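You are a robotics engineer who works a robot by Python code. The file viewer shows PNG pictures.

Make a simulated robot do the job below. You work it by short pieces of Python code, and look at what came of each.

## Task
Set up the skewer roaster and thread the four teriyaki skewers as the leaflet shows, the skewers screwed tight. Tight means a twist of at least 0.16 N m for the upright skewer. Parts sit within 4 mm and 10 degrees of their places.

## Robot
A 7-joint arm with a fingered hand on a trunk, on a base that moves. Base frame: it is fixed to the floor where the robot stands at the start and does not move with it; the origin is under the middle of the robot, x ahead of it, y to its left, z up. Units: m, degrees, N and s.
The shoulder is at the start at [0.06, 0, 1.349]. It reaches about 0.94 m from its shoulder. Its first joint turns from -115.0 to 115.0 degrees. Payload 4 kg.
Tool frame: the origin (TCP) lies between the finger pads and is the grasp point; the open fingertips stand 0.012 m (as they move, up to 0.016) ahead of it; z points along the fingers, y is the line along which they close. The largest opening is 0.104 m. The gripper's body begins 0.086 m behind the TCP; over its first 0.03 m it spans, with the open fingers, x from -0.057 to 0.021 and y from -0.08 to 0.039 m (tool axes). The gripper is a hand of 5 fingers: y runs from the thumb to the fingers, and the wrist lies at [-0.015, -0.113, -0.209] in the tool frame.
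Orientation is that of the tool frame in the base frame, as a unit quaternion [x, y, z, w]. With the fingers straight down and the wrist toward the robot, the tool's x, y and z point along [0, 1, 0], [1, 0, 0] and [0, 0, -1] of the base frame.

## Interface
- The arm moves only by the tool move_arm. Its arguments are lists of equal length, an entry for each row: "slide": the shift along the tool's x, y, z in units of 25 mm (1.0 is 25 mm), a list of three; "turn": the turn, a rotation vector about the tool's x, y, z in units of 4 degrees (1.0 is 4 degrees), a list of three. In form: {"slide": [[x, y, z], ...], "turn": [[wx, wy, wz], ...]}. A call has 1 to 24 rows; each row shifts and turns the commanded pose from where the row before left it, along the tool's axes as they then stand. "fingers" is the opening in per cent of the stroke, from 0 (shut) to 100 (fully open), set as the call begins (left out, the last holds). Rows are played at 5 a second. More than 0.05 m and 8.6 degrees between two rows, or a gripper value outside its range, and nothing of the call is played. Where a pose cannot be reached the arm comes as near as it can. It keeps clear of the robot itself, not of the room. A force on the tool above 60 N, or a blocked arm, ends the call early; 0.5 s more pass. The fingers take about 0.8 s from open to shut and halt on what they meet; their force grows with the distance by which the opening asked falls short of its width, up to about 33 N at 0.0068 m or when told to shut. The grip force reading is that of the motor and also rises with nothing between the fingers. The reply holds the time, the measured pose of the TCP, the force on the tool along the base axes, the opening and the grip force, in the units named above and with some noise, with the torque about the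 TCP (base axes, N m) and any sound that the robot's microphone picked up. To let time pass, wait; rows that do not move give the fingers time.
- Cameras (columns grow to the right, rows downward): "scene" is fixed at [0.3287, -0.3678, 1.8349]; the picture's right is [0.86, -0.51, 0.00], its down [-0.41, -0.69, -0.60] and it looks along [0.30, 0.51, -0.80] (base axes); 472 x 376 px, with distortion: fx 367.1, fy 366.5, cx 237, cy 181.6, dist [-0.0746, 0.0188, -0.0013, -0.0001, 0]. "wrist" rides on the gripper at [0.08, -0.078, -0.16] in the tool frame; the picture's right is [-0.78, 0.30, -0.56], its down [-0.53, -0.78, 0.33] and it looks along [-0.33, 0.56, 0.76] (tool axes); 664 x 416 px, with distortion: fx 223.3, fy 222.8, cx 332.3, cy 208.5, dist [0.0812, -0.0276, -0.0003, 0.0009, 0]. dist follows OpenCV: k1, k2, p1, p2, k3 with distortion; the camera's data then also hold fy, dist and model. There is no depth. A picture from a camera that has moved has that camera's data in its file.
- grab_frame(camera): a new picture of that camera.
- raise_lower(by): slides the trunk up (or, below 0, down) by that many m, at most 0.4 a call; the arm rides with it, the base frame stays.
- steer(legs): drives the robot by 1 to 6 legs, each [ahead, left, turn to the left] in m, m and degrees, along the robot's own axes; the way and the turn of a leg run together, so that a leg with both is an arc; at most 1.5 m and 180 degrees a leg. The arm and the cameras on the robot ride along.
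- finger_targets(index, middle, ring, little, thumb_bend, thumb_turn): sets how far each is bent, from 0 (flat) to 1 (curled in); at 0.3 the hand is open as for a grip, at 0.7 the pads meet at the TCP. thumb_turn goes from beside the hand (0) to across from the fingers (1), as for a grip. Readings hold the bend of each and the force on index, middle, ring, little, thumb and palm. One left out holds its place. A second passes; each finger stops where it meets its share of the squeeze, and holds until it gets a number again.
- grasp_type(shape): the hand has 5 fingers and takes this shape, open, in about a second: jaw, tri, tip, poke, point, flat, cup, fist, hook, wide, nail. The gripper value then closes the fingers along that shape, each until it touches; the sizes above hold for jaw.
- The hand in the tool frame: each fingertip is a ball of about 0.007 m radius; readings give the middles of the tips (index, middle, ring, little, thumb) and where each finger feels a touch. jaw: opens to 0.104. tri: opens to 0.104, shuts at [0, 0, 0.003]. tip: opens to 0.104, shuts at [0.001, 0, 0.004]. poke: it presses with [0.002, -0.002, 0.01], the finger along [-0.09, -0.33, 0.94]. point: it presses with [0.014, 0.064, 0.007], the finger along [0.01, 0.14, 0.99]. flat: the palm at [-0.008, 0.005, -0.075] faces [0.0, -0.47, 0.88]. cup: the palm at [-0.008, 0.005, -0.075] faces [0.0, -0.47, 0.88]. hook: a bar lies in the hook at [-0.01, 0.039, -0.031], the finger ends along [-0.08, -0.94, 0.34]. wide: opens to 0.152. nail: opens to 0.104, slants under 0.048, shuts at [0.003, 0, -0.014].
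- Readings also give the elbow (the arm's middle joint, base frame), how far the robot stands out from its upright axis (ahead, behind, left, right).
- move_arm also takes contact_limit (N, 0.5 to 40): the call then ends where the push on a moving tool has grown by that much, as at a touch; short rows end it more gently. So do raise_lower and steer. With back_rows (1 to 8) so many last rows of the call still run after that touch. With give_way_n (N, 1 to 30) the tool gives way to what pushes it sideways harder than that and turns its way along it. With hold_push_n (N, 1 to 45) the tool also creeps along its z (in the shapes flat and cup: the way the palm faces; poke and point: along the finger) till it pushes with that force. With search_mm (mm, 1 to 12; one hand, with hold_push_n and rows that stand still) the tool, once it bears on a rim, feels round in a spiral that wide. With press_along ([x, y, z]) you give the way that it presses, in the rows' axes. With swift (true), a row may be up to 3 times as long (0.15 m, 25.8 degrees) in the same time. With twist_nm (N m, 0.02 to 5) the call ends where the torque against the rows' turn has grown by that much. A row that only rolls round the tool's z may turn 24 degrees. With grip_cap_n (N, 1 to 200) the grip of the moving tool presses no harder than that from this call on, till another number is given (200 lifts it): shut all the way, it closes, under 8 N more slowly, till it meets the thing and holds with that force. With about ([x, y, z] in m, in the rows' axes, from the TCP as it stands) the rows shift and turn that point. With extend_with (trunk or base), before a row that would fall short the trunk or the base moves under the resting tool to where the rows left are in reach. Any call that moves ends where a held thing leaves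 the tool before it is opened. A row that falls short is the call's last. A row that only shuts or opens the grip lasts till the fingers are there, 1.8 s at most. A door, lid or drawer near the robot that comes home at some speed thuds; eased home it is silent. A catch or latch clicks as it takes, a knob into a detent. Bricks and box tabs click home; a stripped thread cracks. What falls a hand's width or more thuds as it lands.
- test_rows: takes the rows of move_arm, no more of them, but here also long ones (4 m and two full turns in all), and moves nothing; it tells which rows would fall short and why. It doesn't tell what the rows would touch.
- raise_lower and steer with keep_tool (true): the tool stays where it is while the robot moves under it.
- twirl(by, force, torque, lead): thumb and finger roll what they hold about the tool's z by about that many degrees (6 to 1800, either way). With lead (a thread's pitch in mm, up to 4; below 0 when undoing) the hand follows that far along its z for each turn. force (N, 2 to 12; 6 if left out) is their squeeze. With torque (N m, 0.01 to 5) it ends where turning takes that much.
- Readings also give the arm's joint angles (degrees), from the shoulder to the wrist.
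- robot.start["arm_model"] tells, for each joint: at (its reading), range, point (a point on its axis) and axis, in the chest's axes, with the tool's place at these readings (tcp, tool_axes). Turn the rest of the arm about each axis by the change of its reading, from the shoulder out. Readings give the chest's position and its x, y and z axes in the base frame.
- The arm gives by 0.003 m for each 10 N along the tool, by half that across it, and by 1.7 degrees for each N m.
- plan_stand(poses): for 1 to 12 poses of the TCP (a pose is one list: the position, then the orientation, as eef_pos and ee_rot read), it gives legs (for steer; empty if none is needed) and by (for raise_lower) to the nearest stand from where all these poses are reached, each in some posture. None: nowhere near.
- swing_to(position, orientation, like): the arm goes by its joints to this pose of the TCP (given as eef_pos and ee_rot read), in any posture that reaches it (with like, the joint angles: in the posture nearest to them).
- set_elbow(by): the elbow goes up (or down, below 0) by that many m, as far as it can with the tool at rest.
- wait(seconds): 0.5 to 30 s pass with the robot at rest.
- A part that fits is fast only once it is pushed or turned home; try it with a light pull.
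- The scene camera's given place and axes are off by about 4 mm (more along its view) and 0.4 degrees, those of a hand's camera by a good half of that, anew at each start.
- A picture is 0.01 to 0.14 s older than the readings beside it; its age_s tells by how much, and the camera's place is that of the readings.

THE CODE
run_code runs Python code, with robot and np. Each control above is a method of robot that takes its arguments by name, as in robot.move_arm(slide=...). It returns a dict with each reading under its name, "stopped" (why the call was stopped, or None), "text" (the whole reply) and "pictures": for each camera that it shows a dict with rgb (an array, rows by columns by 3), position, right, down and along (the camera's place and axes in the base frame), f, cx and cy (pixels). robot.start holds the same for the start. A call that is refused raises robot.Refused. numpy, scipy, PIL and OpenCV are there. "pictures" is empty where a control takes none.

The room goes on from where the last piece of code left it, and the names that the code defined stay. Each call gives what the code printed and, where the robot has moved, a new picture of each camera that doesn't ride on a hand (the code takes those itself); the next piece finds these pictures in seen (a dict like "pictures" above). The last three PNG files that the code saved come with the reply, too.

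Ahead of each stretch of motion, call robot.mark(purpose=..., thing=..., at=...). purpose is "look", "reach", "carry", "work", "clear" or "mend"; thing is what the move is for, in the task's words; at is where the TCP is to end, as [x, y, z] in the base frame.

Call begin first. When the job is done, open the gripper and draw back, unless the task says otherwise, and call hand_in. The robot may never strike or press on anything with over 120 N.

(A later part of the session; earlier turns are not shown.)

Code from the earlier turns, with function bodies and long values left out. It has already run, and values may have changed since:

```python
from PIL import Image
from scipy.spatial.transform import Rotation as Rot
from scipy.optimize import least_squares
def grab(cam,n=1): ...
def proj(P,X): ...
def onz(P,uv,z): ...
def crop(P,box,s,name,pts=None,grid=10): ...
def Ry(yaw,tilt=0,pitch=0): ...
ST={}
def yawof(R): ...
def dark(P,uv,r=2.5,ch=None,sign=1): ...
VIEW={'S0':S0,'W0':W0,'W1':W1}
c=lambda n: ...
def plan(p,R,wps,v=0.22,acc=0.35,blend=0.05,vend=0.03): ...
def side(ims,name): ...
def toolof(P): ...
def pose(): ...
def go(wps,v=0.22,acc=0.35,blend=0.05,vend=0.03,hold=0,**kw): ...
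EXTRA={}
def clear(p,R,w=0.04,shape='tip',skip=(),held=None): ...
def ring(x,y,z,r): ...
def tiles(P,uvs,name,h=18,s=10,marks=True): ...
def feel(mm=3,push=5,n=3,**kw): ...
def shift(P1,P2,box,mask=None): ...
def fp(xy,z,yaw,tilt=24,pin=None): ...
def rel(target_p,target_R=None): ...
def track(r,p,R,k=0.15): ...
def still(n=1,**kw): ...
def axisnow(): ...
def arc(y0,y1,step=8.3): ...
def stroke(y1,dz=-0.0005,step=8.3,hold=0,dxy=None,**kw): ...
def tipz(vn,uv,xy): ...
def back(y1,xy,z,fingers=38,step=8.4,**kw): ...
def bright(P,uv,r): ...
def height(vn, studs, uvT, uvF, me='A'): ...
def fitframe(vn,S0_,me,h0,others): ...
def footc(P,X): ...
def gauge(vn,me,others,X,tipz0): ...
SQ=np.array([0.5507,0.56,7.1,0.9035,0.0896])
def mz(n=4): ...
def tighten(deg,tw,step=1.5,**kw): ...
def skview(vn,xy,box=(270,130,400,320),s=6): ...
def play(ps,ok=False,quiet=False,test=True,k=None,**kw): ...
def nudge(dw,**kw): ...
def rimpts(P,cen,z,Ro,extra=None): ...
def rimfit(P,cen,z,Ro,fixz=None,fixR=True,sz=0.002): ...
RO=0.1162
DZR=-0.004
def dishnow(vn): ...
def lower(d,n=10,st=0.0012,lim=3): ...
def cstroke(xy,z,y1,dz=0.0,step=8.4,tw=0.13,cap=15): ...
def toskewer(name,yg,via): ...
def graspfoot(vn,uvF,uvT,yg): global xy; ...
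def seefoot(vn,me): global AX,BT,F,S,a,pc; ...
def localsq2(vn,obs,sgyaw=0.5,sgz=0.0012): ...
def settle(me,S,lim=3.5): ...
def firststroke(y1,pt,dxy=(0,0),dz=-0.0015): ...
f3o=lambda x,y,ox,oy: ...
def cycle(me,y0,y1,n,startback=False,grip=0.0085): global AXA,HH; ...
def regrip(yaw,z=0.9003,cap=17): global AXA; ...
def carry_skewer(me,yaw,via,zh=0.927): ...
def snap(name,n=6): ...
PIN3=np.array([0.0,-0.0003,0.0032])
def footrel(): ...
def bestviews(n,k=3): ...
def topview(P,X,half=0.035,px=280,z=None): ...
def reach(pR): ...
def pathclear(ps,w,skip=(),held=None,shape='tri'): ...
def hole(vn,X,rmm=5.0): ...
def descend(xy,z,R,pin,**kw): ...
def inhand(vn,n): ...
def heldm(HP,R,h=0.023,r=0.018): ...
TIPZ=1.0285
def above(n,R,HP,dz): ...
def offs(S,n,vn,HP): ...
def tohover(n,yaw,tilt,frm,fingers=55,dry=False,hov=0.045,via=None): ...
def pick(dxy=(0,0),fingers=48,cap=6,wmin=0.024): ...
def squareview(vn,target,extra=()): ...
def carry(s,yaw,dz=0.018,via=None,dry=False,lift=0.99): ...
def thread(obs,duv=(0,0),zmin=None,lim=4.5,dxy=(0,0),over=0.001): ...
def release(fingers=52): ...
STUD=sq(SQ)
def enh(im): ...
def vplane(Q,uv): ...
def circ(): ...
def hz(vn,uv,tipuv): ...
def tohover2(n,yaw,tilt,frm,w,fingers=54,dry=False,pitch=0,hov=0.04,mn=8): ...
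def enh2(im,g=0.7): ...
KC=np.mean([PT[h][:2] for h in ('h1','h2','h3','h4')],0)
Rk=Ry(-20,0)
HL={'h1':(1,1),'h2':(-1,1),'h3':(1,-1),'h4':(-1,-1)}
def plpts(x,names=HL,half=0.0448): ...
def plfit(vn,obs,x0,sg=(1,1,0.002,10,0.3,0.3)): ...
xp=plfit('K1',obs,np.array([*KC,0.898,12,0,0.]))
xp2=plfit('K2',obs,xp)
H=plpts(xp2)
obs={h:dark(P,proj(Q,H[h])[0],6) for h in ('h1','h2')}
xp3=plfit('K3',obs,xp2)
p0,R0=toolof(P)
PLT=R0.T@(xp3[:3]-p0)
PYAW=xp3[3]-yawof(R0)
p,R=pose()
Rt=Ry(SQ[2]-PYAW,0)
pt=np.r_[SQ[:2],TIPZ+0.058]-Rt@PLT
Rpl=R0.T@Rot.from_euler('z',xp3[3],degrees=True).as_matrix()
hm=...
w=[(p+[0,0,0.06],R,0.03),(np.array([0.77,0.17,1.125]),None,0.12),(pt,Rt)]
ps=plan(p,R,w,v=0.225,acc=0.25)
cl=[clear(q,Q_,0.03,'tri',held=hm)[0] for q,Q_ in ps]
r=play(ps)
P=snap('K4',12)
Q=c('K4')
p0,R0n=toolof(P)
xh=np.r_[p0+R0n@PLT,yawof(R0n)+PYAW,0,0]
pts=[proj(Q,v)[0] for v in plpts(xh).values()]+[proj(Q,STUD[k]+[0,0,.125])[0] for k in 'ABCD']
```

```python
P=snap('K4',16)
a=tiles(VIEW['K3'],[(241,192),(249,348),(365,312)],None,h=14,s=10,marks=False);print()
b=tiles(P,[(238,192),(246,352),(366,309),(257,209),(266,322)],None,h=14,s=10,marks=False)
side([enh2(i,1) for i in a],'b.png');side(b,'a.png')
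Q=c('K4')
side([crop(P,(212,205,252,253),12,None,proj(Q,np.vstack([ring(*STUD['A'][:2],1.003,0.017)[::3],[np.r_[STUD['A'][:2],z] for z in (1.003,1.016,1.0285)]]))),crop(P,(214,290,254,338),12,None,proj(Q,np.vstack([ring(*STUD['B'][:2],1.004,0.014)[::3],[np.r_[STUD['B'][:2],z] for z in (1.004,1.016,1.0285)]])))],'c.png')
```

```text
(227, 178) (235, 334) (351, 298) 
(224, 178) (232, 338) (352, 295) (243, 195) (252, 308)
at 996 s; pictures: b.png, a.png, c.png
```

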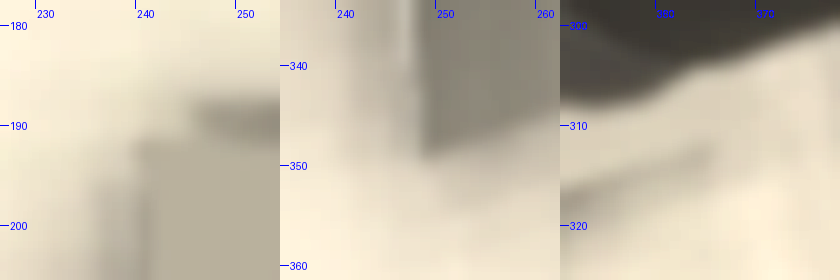

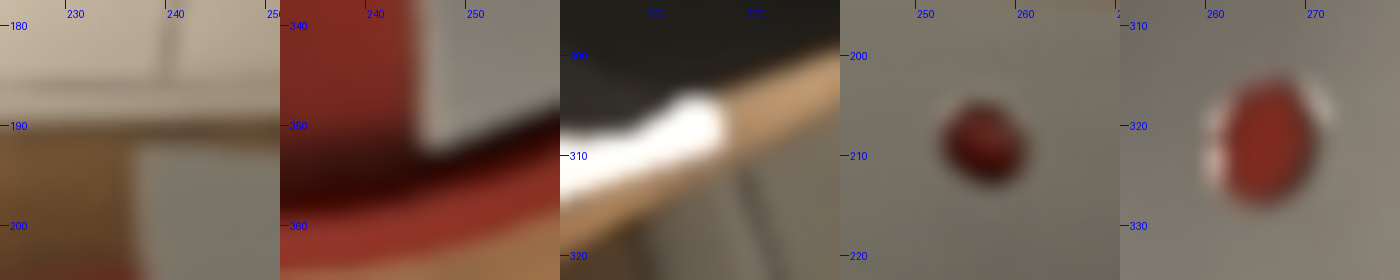

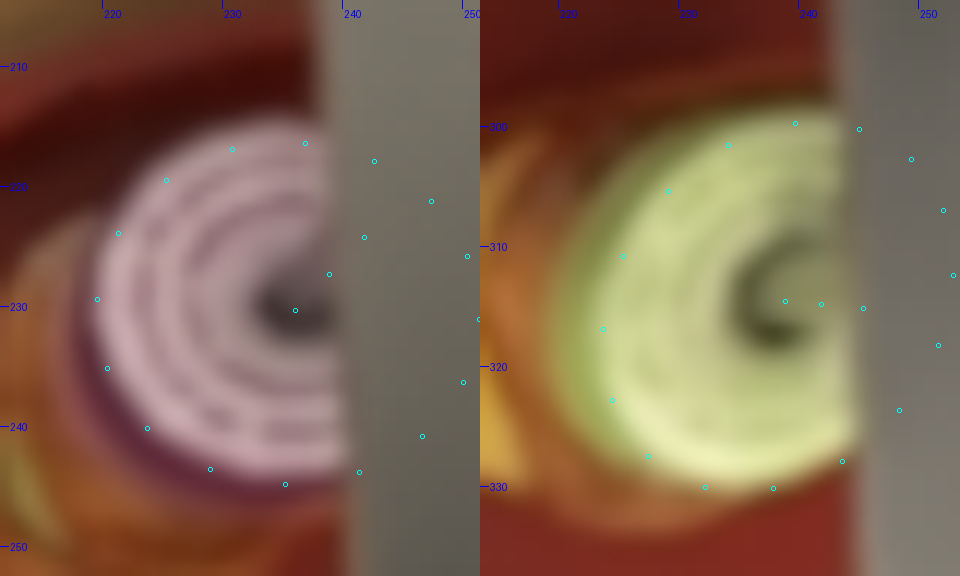

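```python
Rz3=Rot.from_euler('z',xp3[3],degrees=True).as_matrix()
for uv in ((240.0,191.3),(248.5,349.7),(365.5,312)):
    print((Rz3.T@(onz(c('K3'),uv,xp3[2])-xp3[:3])))
def plfit2(vn,obs,x0,half,sg=(1,1,0.003,10,3,3)):
    Q=c(vn)
    def res(x):
        H=plpts(x);C_=plpts(x,half=half)
        return np.concatenate([(proj(Q,(H if k[0]=='h' else C_)['h'+k[1]])[0]-np.array(uv))/(0.3 if k[0]=='h' else 0.5) for k,uv in obs.items()]+[(x-x0)/np.array(sg)])
    s=least_squares(res,x0,x_scale=[.001,.001,.001,1,1,1]);J=s.jac;print('  plate',s.x,s.fun.round(1),'sd',np.sqrt(np.diag(np.linalg.inv(J.T@J))));return s.x
plfit2('K3',{'h1':(259.7,208.2),'h2':(267.3,320.1),'k1':(240.0,191.3),'k2':(248.5,349.7),'k4':(365.5,312)},xp3,0.06)
x4=plfit2('K4',{'h1':(256.9,208.8),'h2':(266.0,321.7),'k1':(236.7,191.6),'k2':(245.6,353.2),'k4':(367.3,309.5)},xh,0.06);print(xh)
S,x=localsq2('K4',[('A',0.0995,(236.0,229.0)),('B',0.1005,(238.7,313.7))],sgyaw=0.3,sgz=0.001)
H=plpts(x4)
for h,k in zip(('h1','h2','h3','h4'),'ABCD'): print(k,((S[k]+[0,0,.125]-H[h])*1000).round(1))
print(rimfit(P,SQ[:2],SQ[3]+DZR,RO,sz=.001))
```

```text
[0.0596 0.0603 0.    ]
[-0.0597  0.0589  0.    ]
[-0.0604 -0.0525  0.    ]
  plate [ 0.9701 -0.1133  0.8937 11.7132  5.4863  2.9307] [-0.6  1.1  0.8 -1.3  1.6 -1.  -1.9  2.1  0.3 -1.2 -0.   0.  -1.3 -0.1  1.8  1. ] sd [0.0002 0.0003 0.0005 0.1997 0.5761 0.7399]
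  plate [0.5448 0.5574 1.0861 5.7504 2.289  0.6002] [-0.3  0.3 -0.3  0.1  0.6 -0.5  0.3  0.   0.3 -0.2 -0.   0.  -0.5  0.1  0.8  0.2] sd [0.0002 0.0002 0.0005 0.2364 0.6467 0.9024]
[0.5451 0.5554 1.0876 5.0164 0.     0.    ]
[0.5482 0.5562 4.9344 0.9041] [-0.1  0.7 -0.1 -0.6 -0.1  0.6]
A [  4.1  -1.7 -58.4]
B [  4.   -0.5 -59.3]
C [  2.9  -1.9 -54.8]
D [  2.7  -0.6 -55.8]
(array([0.5483, 0.5557, 0.8983, 0.1162]), 65, 0.10429952810664389)
at 996 s; pictures: none, as the robot has not moved
```

```python
p,R=pose();dw=np.r_[x[:2]-x4[:2],(x[3]+0.125+0.0095)-x4[2]];print(dw)
Rn=Rot.from_euler('z',x[2]-x4[3],degrees=True).as_matrix()@R
r=go([(p+dw,Rn)],v=0.06,acc=0.12,vend=0.012,k=0.3)
P=snap('K5',16);Q=c('K5');p0,R0n=toolof(P)
PLT2=toolof(VIEW['K4'])[1].T@(x4[:3]-toolof(VIEW['K4'])[0]);xh=np.r_[p0+R0n@PLT2,x4[3]+yawof(R0n)-yawof(toolof(VIEW['K4'])[1]),x4[4:]]
tp=[proj(Q,STUD[k]+[0,0,.125])[0] for k in 'ABCD'];print(np.round(tp,1))
crop(P,(190,150,420,370),4,'a.png',grid=20)
side(tiles(P,[(257,209),(266,322)],None,h=14,s=14,marks=False)+[crop(P,(205,190,265,250),7,None,proj(Q,ring(*STUD['A'][:2],1.003,0.017)[::3])),crop(P,(215,285,275,345),7,None,proj(Q,ring(*STUD['B'][:2],1.004,0.014)[::3]))],'b.png')
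print(rimfit(P,SQ[:2],SQ[3]+DZR,RO,sz=.001))
```

```text
[ 0.0034 -0.0012 -0.0476]
  at [0.5475, 0.554, 1.0654] err [-2.  -0.  -0.5] rot [ 0.16 -0.27  0.28] F [-0.3, 0.0, -4.1] w 0.0199 ff [6.6, 7.6, 0.0, 0.0, 11.7, 0.0]  
[[254.  212.6]
 [261.5 320.6]
 [333.7 213.7]
 [349.1 296.6]]
(243, 195) (252, 308) (array([0.5476, 0.5562, 0.8981, 0.1162]), 67, 0.07593544530604124)
at 998 s; pictures: scene, a.png, b.png
```

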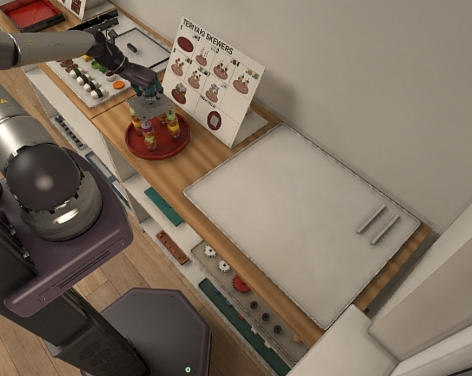

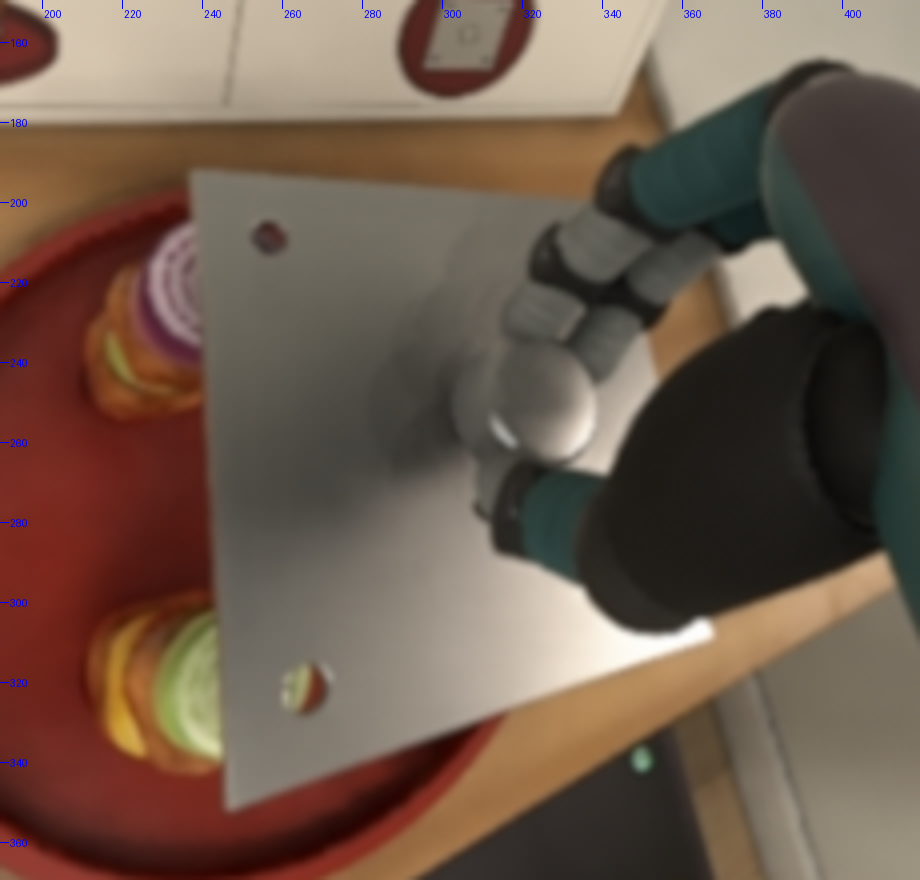

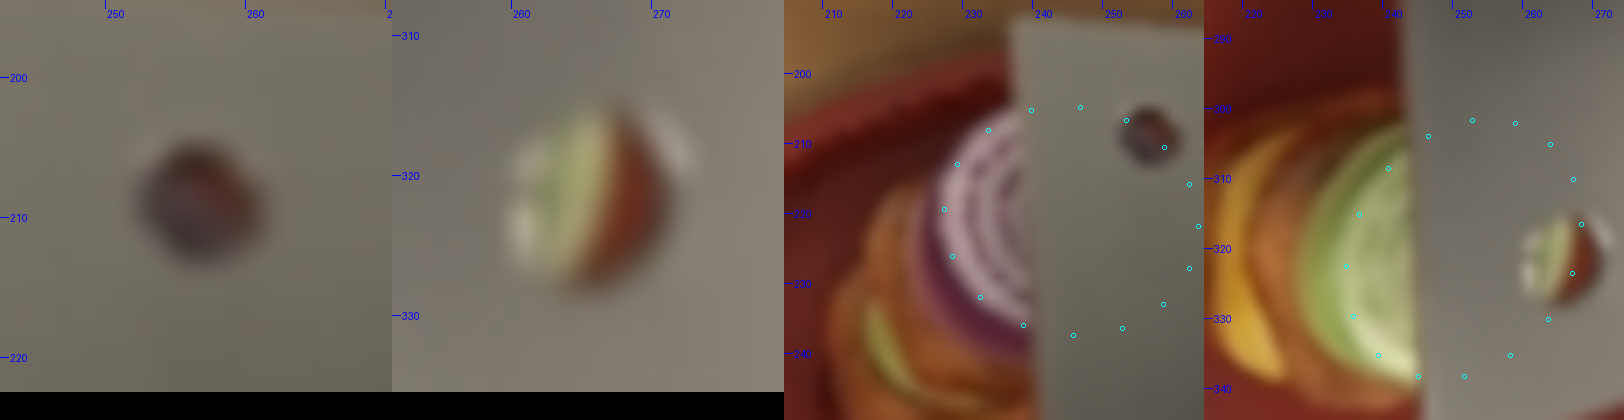

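```python
print(xh)
d=np.array([0.5475,0.5567])-xh[:2];print(d)
p,R=pose();Rn=Rot.from_euler('z',4.95-xh[3],degrees=True).as_matrix()@R
p1=p+[d[0],d[1],-0.001];zf=p[2]-(xh[2]-1.003);p2=np.r_[p1[:2],zf]
robot.mark(purpose='carry',thing='top plate down onto the skewers',at=list(map(float,p2)))
ps=[(p1,Rn)]+[(p1+(p2-p1)*t,Rn) for t in np.linspace(0,1,15)[1:]]
r=play(ps,ok=True,contact_limit=3.0,k=0);print('plate top at',xh[2]+ST['p'][2]-p0[2],r['moment'],r['fingertips'])
P=snap('K6',12);crop(P,(190,150,420,370),4,'a.png',grid=20)
```

```text
[0.5469 0.5564 1.0378 5.2172 2.289  0.6002]
[0.0006 0.0003]
  at [0.5487, 0.5525, 1.0335] err [-0.8 -1.8  2.5] rot [ 0.05 -0.09  0.11] F [0.2, 0.6, -2.1] w 0.0201 ff [7.1, 6.7, 0.0, 0.0, 12.6, 0.1] stopped in row 15: the force on the tool changed by as much as was asked; the commanded pose now lies on the row's line, as far along as the tool got 
plate top at 1.0058526529906069 [-0.04, -0.03, -0.01] [[0.0097, 0.0159, 0.0044], [-0.0082, 0.0163, 0.0043], [-0.0257, -0.0035, -0.0645], [-0.0369, -0.0052, -0.0715], [0.0007, -0.0179, 0.0027]]
at 1002 s; pictures: scene, a.png
```

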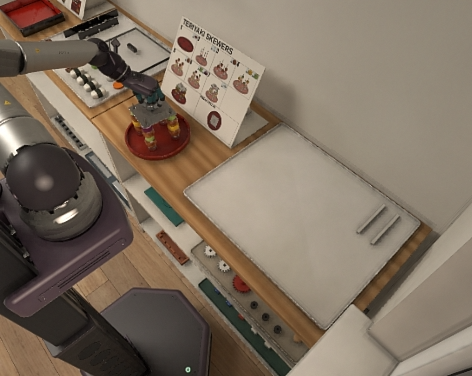

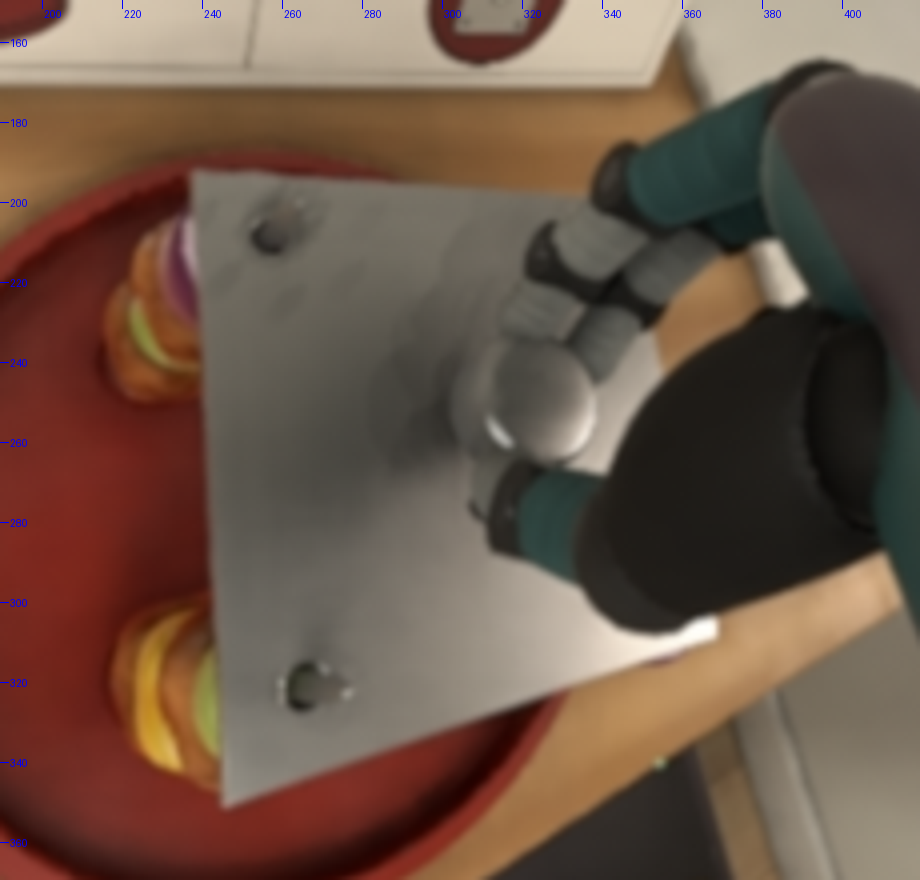

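```python
p,R=pose()
pe=np.array([0.385,0.46,1.10])
robot.mark(purpose='clear',thing='top plate',at=list(map(float,pe)))
r=still(1,fingers=50,ok=True,k=0)
P=snap('K7',8);crop(P,(190,150,420,370),3,'c.png',grid=20)
EXTRA['plate']=(SQ[:2].copy(),0.085,1.0,1.007);EXTRA['knob']=(SQ[:2].copy(),0.015,1.0,1.037)
p,R=pose();ps=plan(p,R,[(p+[0,0,0.075],R,0.035),(pe,R)],v=0.15,acc=0.25)
cl=[clear(q,Q_,0.07,'tri')[0] for q,Q_ in ps];print(cl);assert min(cl)[0]>=8
r=play(ps,fingers=70,ok=True)
P=snap('Z1',16);Image.fromarray(P['rgb']).resize((1328,832),Image.BICUBIC).save('a.png')
u=proj(c('Z1'),np.r_[SQ[:2],0.965])[0].round().astype(int);crop(P,(u[0]-100,u[1]-90,u[0]+100,u[1]+90),6,'b.png',grid=20)
```

```text
at [0.5486, 0.5529, 1.0337] err [-0.1  0.4  0.2] rot [ 0.1   0.06 -0.16] F [-0.01, -0.03, -0.67] w 0.0522 ff [0.0, 0.0, 0.0, 0.0, 0.0, 0.0]  
[(11, 'C'), (25, 'C'), (47, 'knob'), (61, 'knob'), (63, 'knob'), (66, 'D'), (66, 'D'), (75, 'D'), (91, 'D'), (104, 'D'), (111, 'plate')]
  at [0.3818, 0.4642, 1.1033] err [-3.2  4.2  3.3] rot [ 0.    0.   -0.16] F [-0.9, 0.4, 1.0] w 0.0725 ff [0.0, 0.1, 0.0, 0.0, 0.1, 0.1]
at 1007 s; pictures: scene, c.png, a.png, b.png
```

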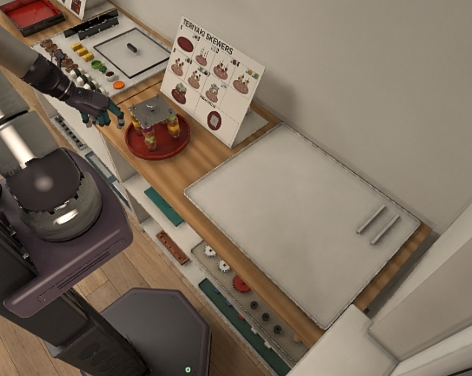

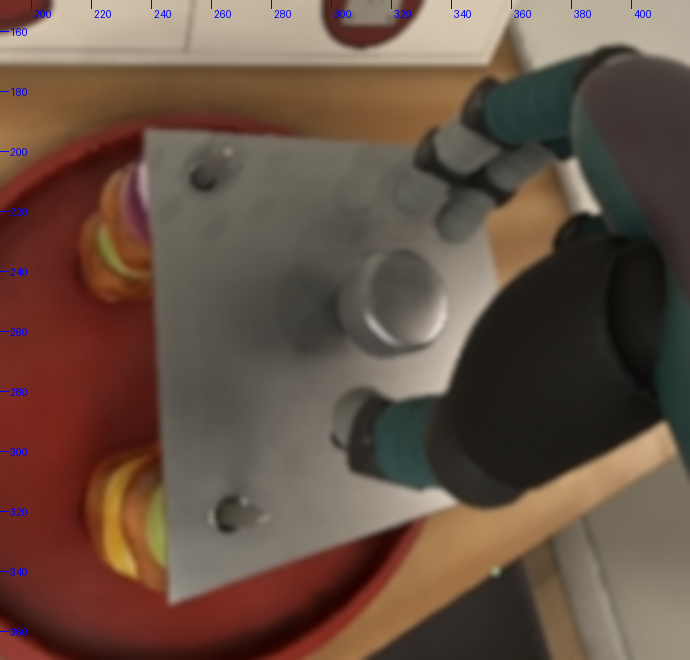

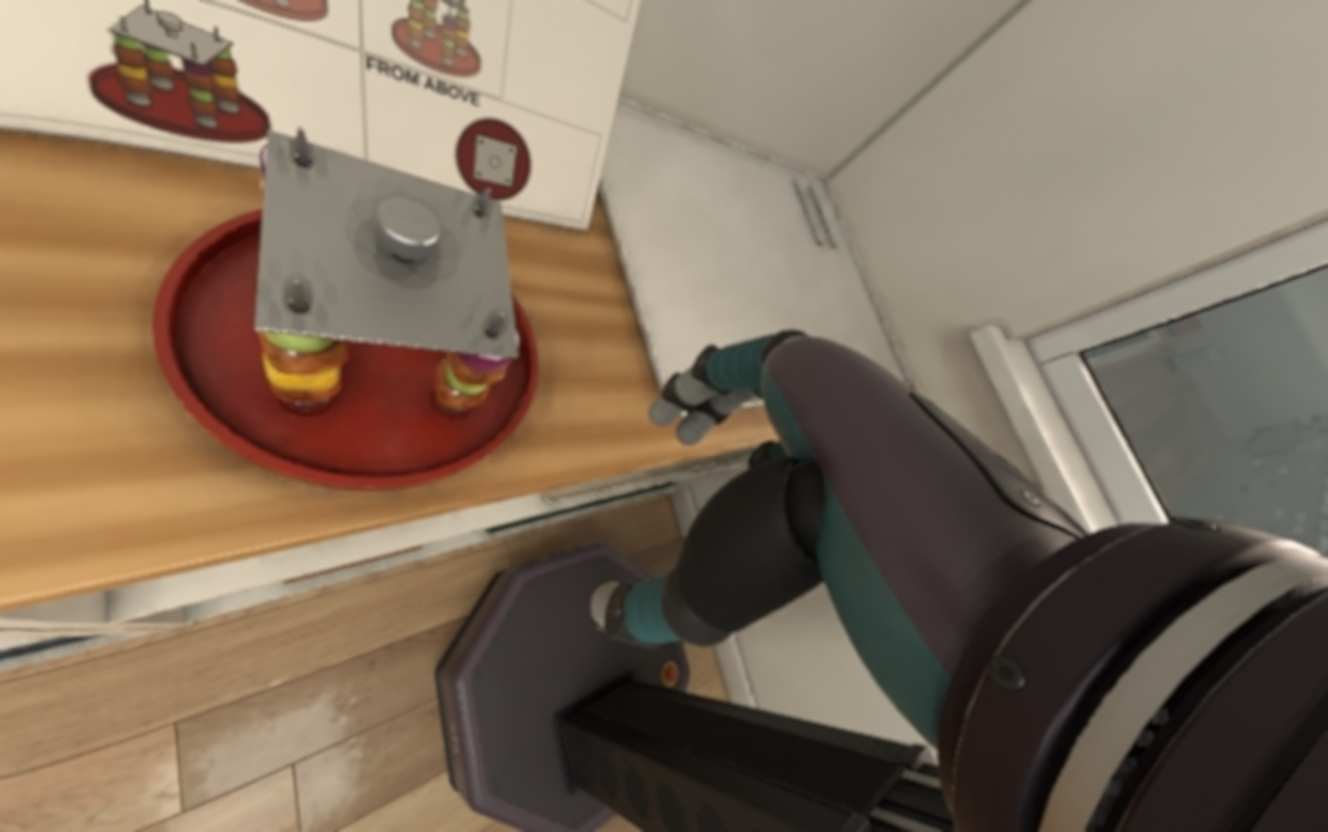

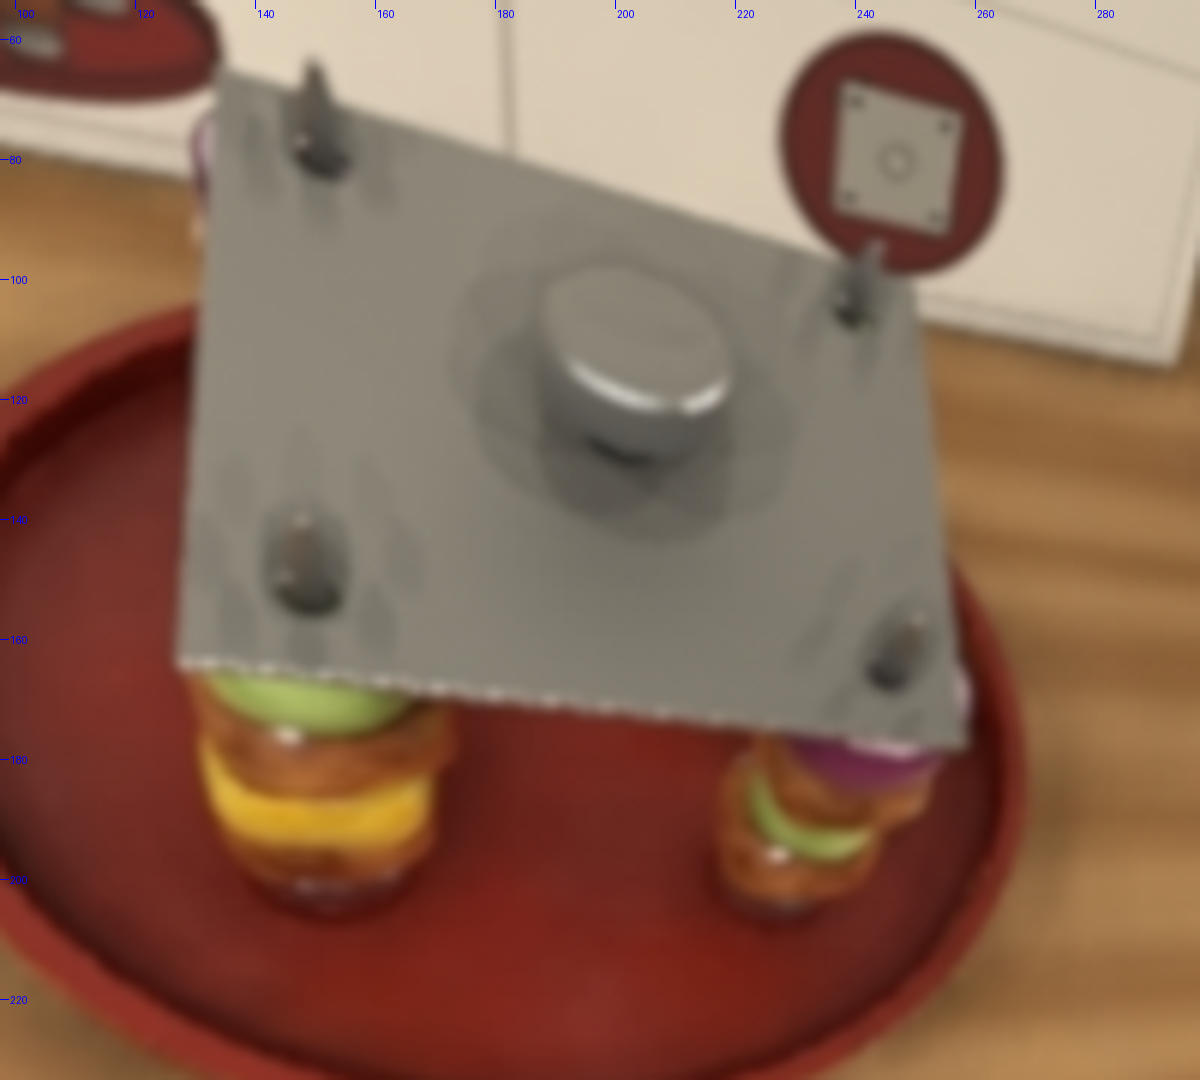

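```python
S,x=localsq2('Z1',[('A',0.125,(149.5,63.5)),('B',0.125,(147.5,140.0)),('C',0.125,(243.8,94.2)),('D',0.125,(250.6,156.8))],sgyaw=2,sgz=0.003)
xf=plfit2('Z1',{'k1':(134.0,64.3),'k2':(126.8,164.0),'k3':(249.7,99.2),'k4':(259.0,177.3),'h1':(151.0,79.6),'h2':(148.8,151.5),'h3':(239.3,105.0),'h4':(245.4,165.3)},np.array([*SQ[:2],1.006,5,0,0.]),0.0598,sg=(1,1,0.02,10,10,10))
print('tips above plate',x[3]+0.125-xf[2],'centre off',(xf[:2]-x[:2])*1000,'yaw',xf[3]-x[2])
Ps=grab('scene',12)
a=Image.fromarray(VIEW['S0']['rgb']).resize((944,752),Image.BICUBIC);b=Image.fromarray(Ps['rgb']).resize((944,752),Image.BICUBIC);side([a,b],'a.png')
crop(Ps,(110,80,210,170),9,'b.png',grid=0)
```

```text
[0.546  0.5556 4.7518 0.9033] [ 0.8 -0.4 -0.   0.9 -0.  -1.  -0.8  0.3 -0.1 -0.1]
  plate [ 0.5473  0.5557  1.0057  4.6668 -0.5957  0.2356] [-1.8 -1.6 -0.  -1.6  1.   0.6 -0.6 -0.5  0.4  0.9  0.3  1.6  0.9  0.6 -0.5 -1.4  0.  -0.  -0.  -0.  -0.1  0. ] sd [0.0005 0.0001 0.0006 0.1343 0.3312 0.3191]
tips above plate 0.022662746995806504 centre off [1.345  0.0816] yaw -0.08502112557237584
at 1007 s; pictures: a.png, b.png
```

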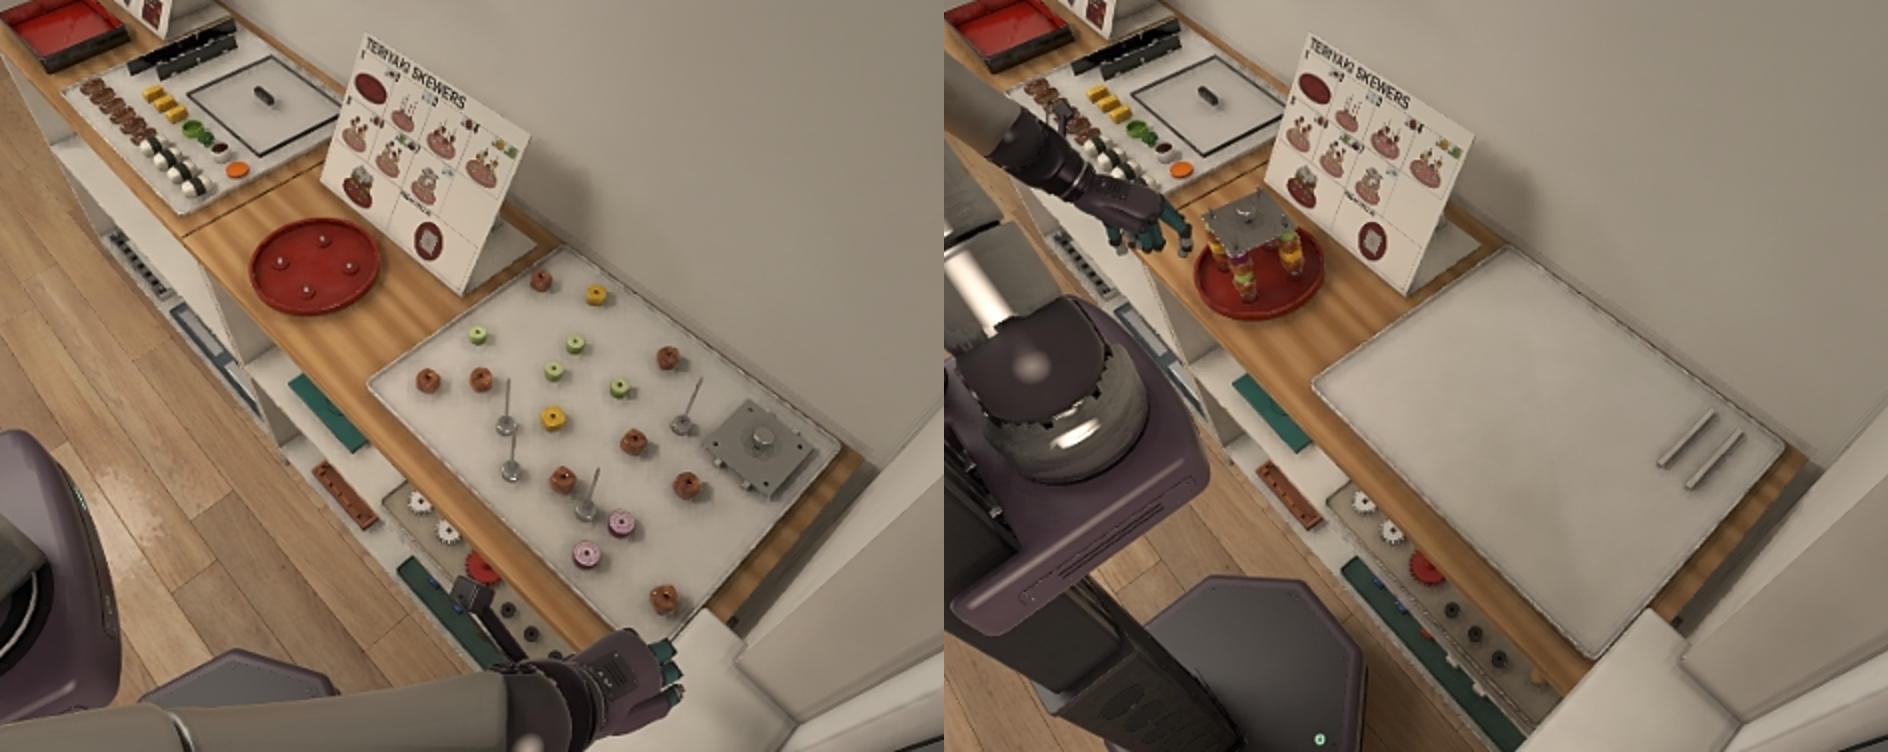

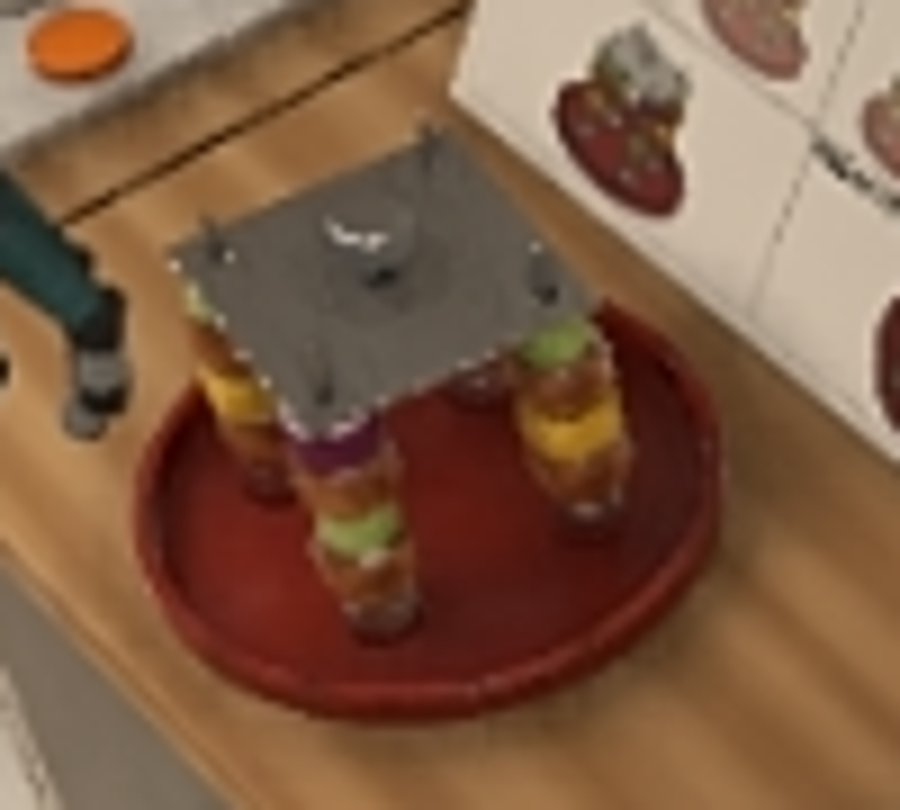

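Request:
hand_in()

```text
Handed in.
```

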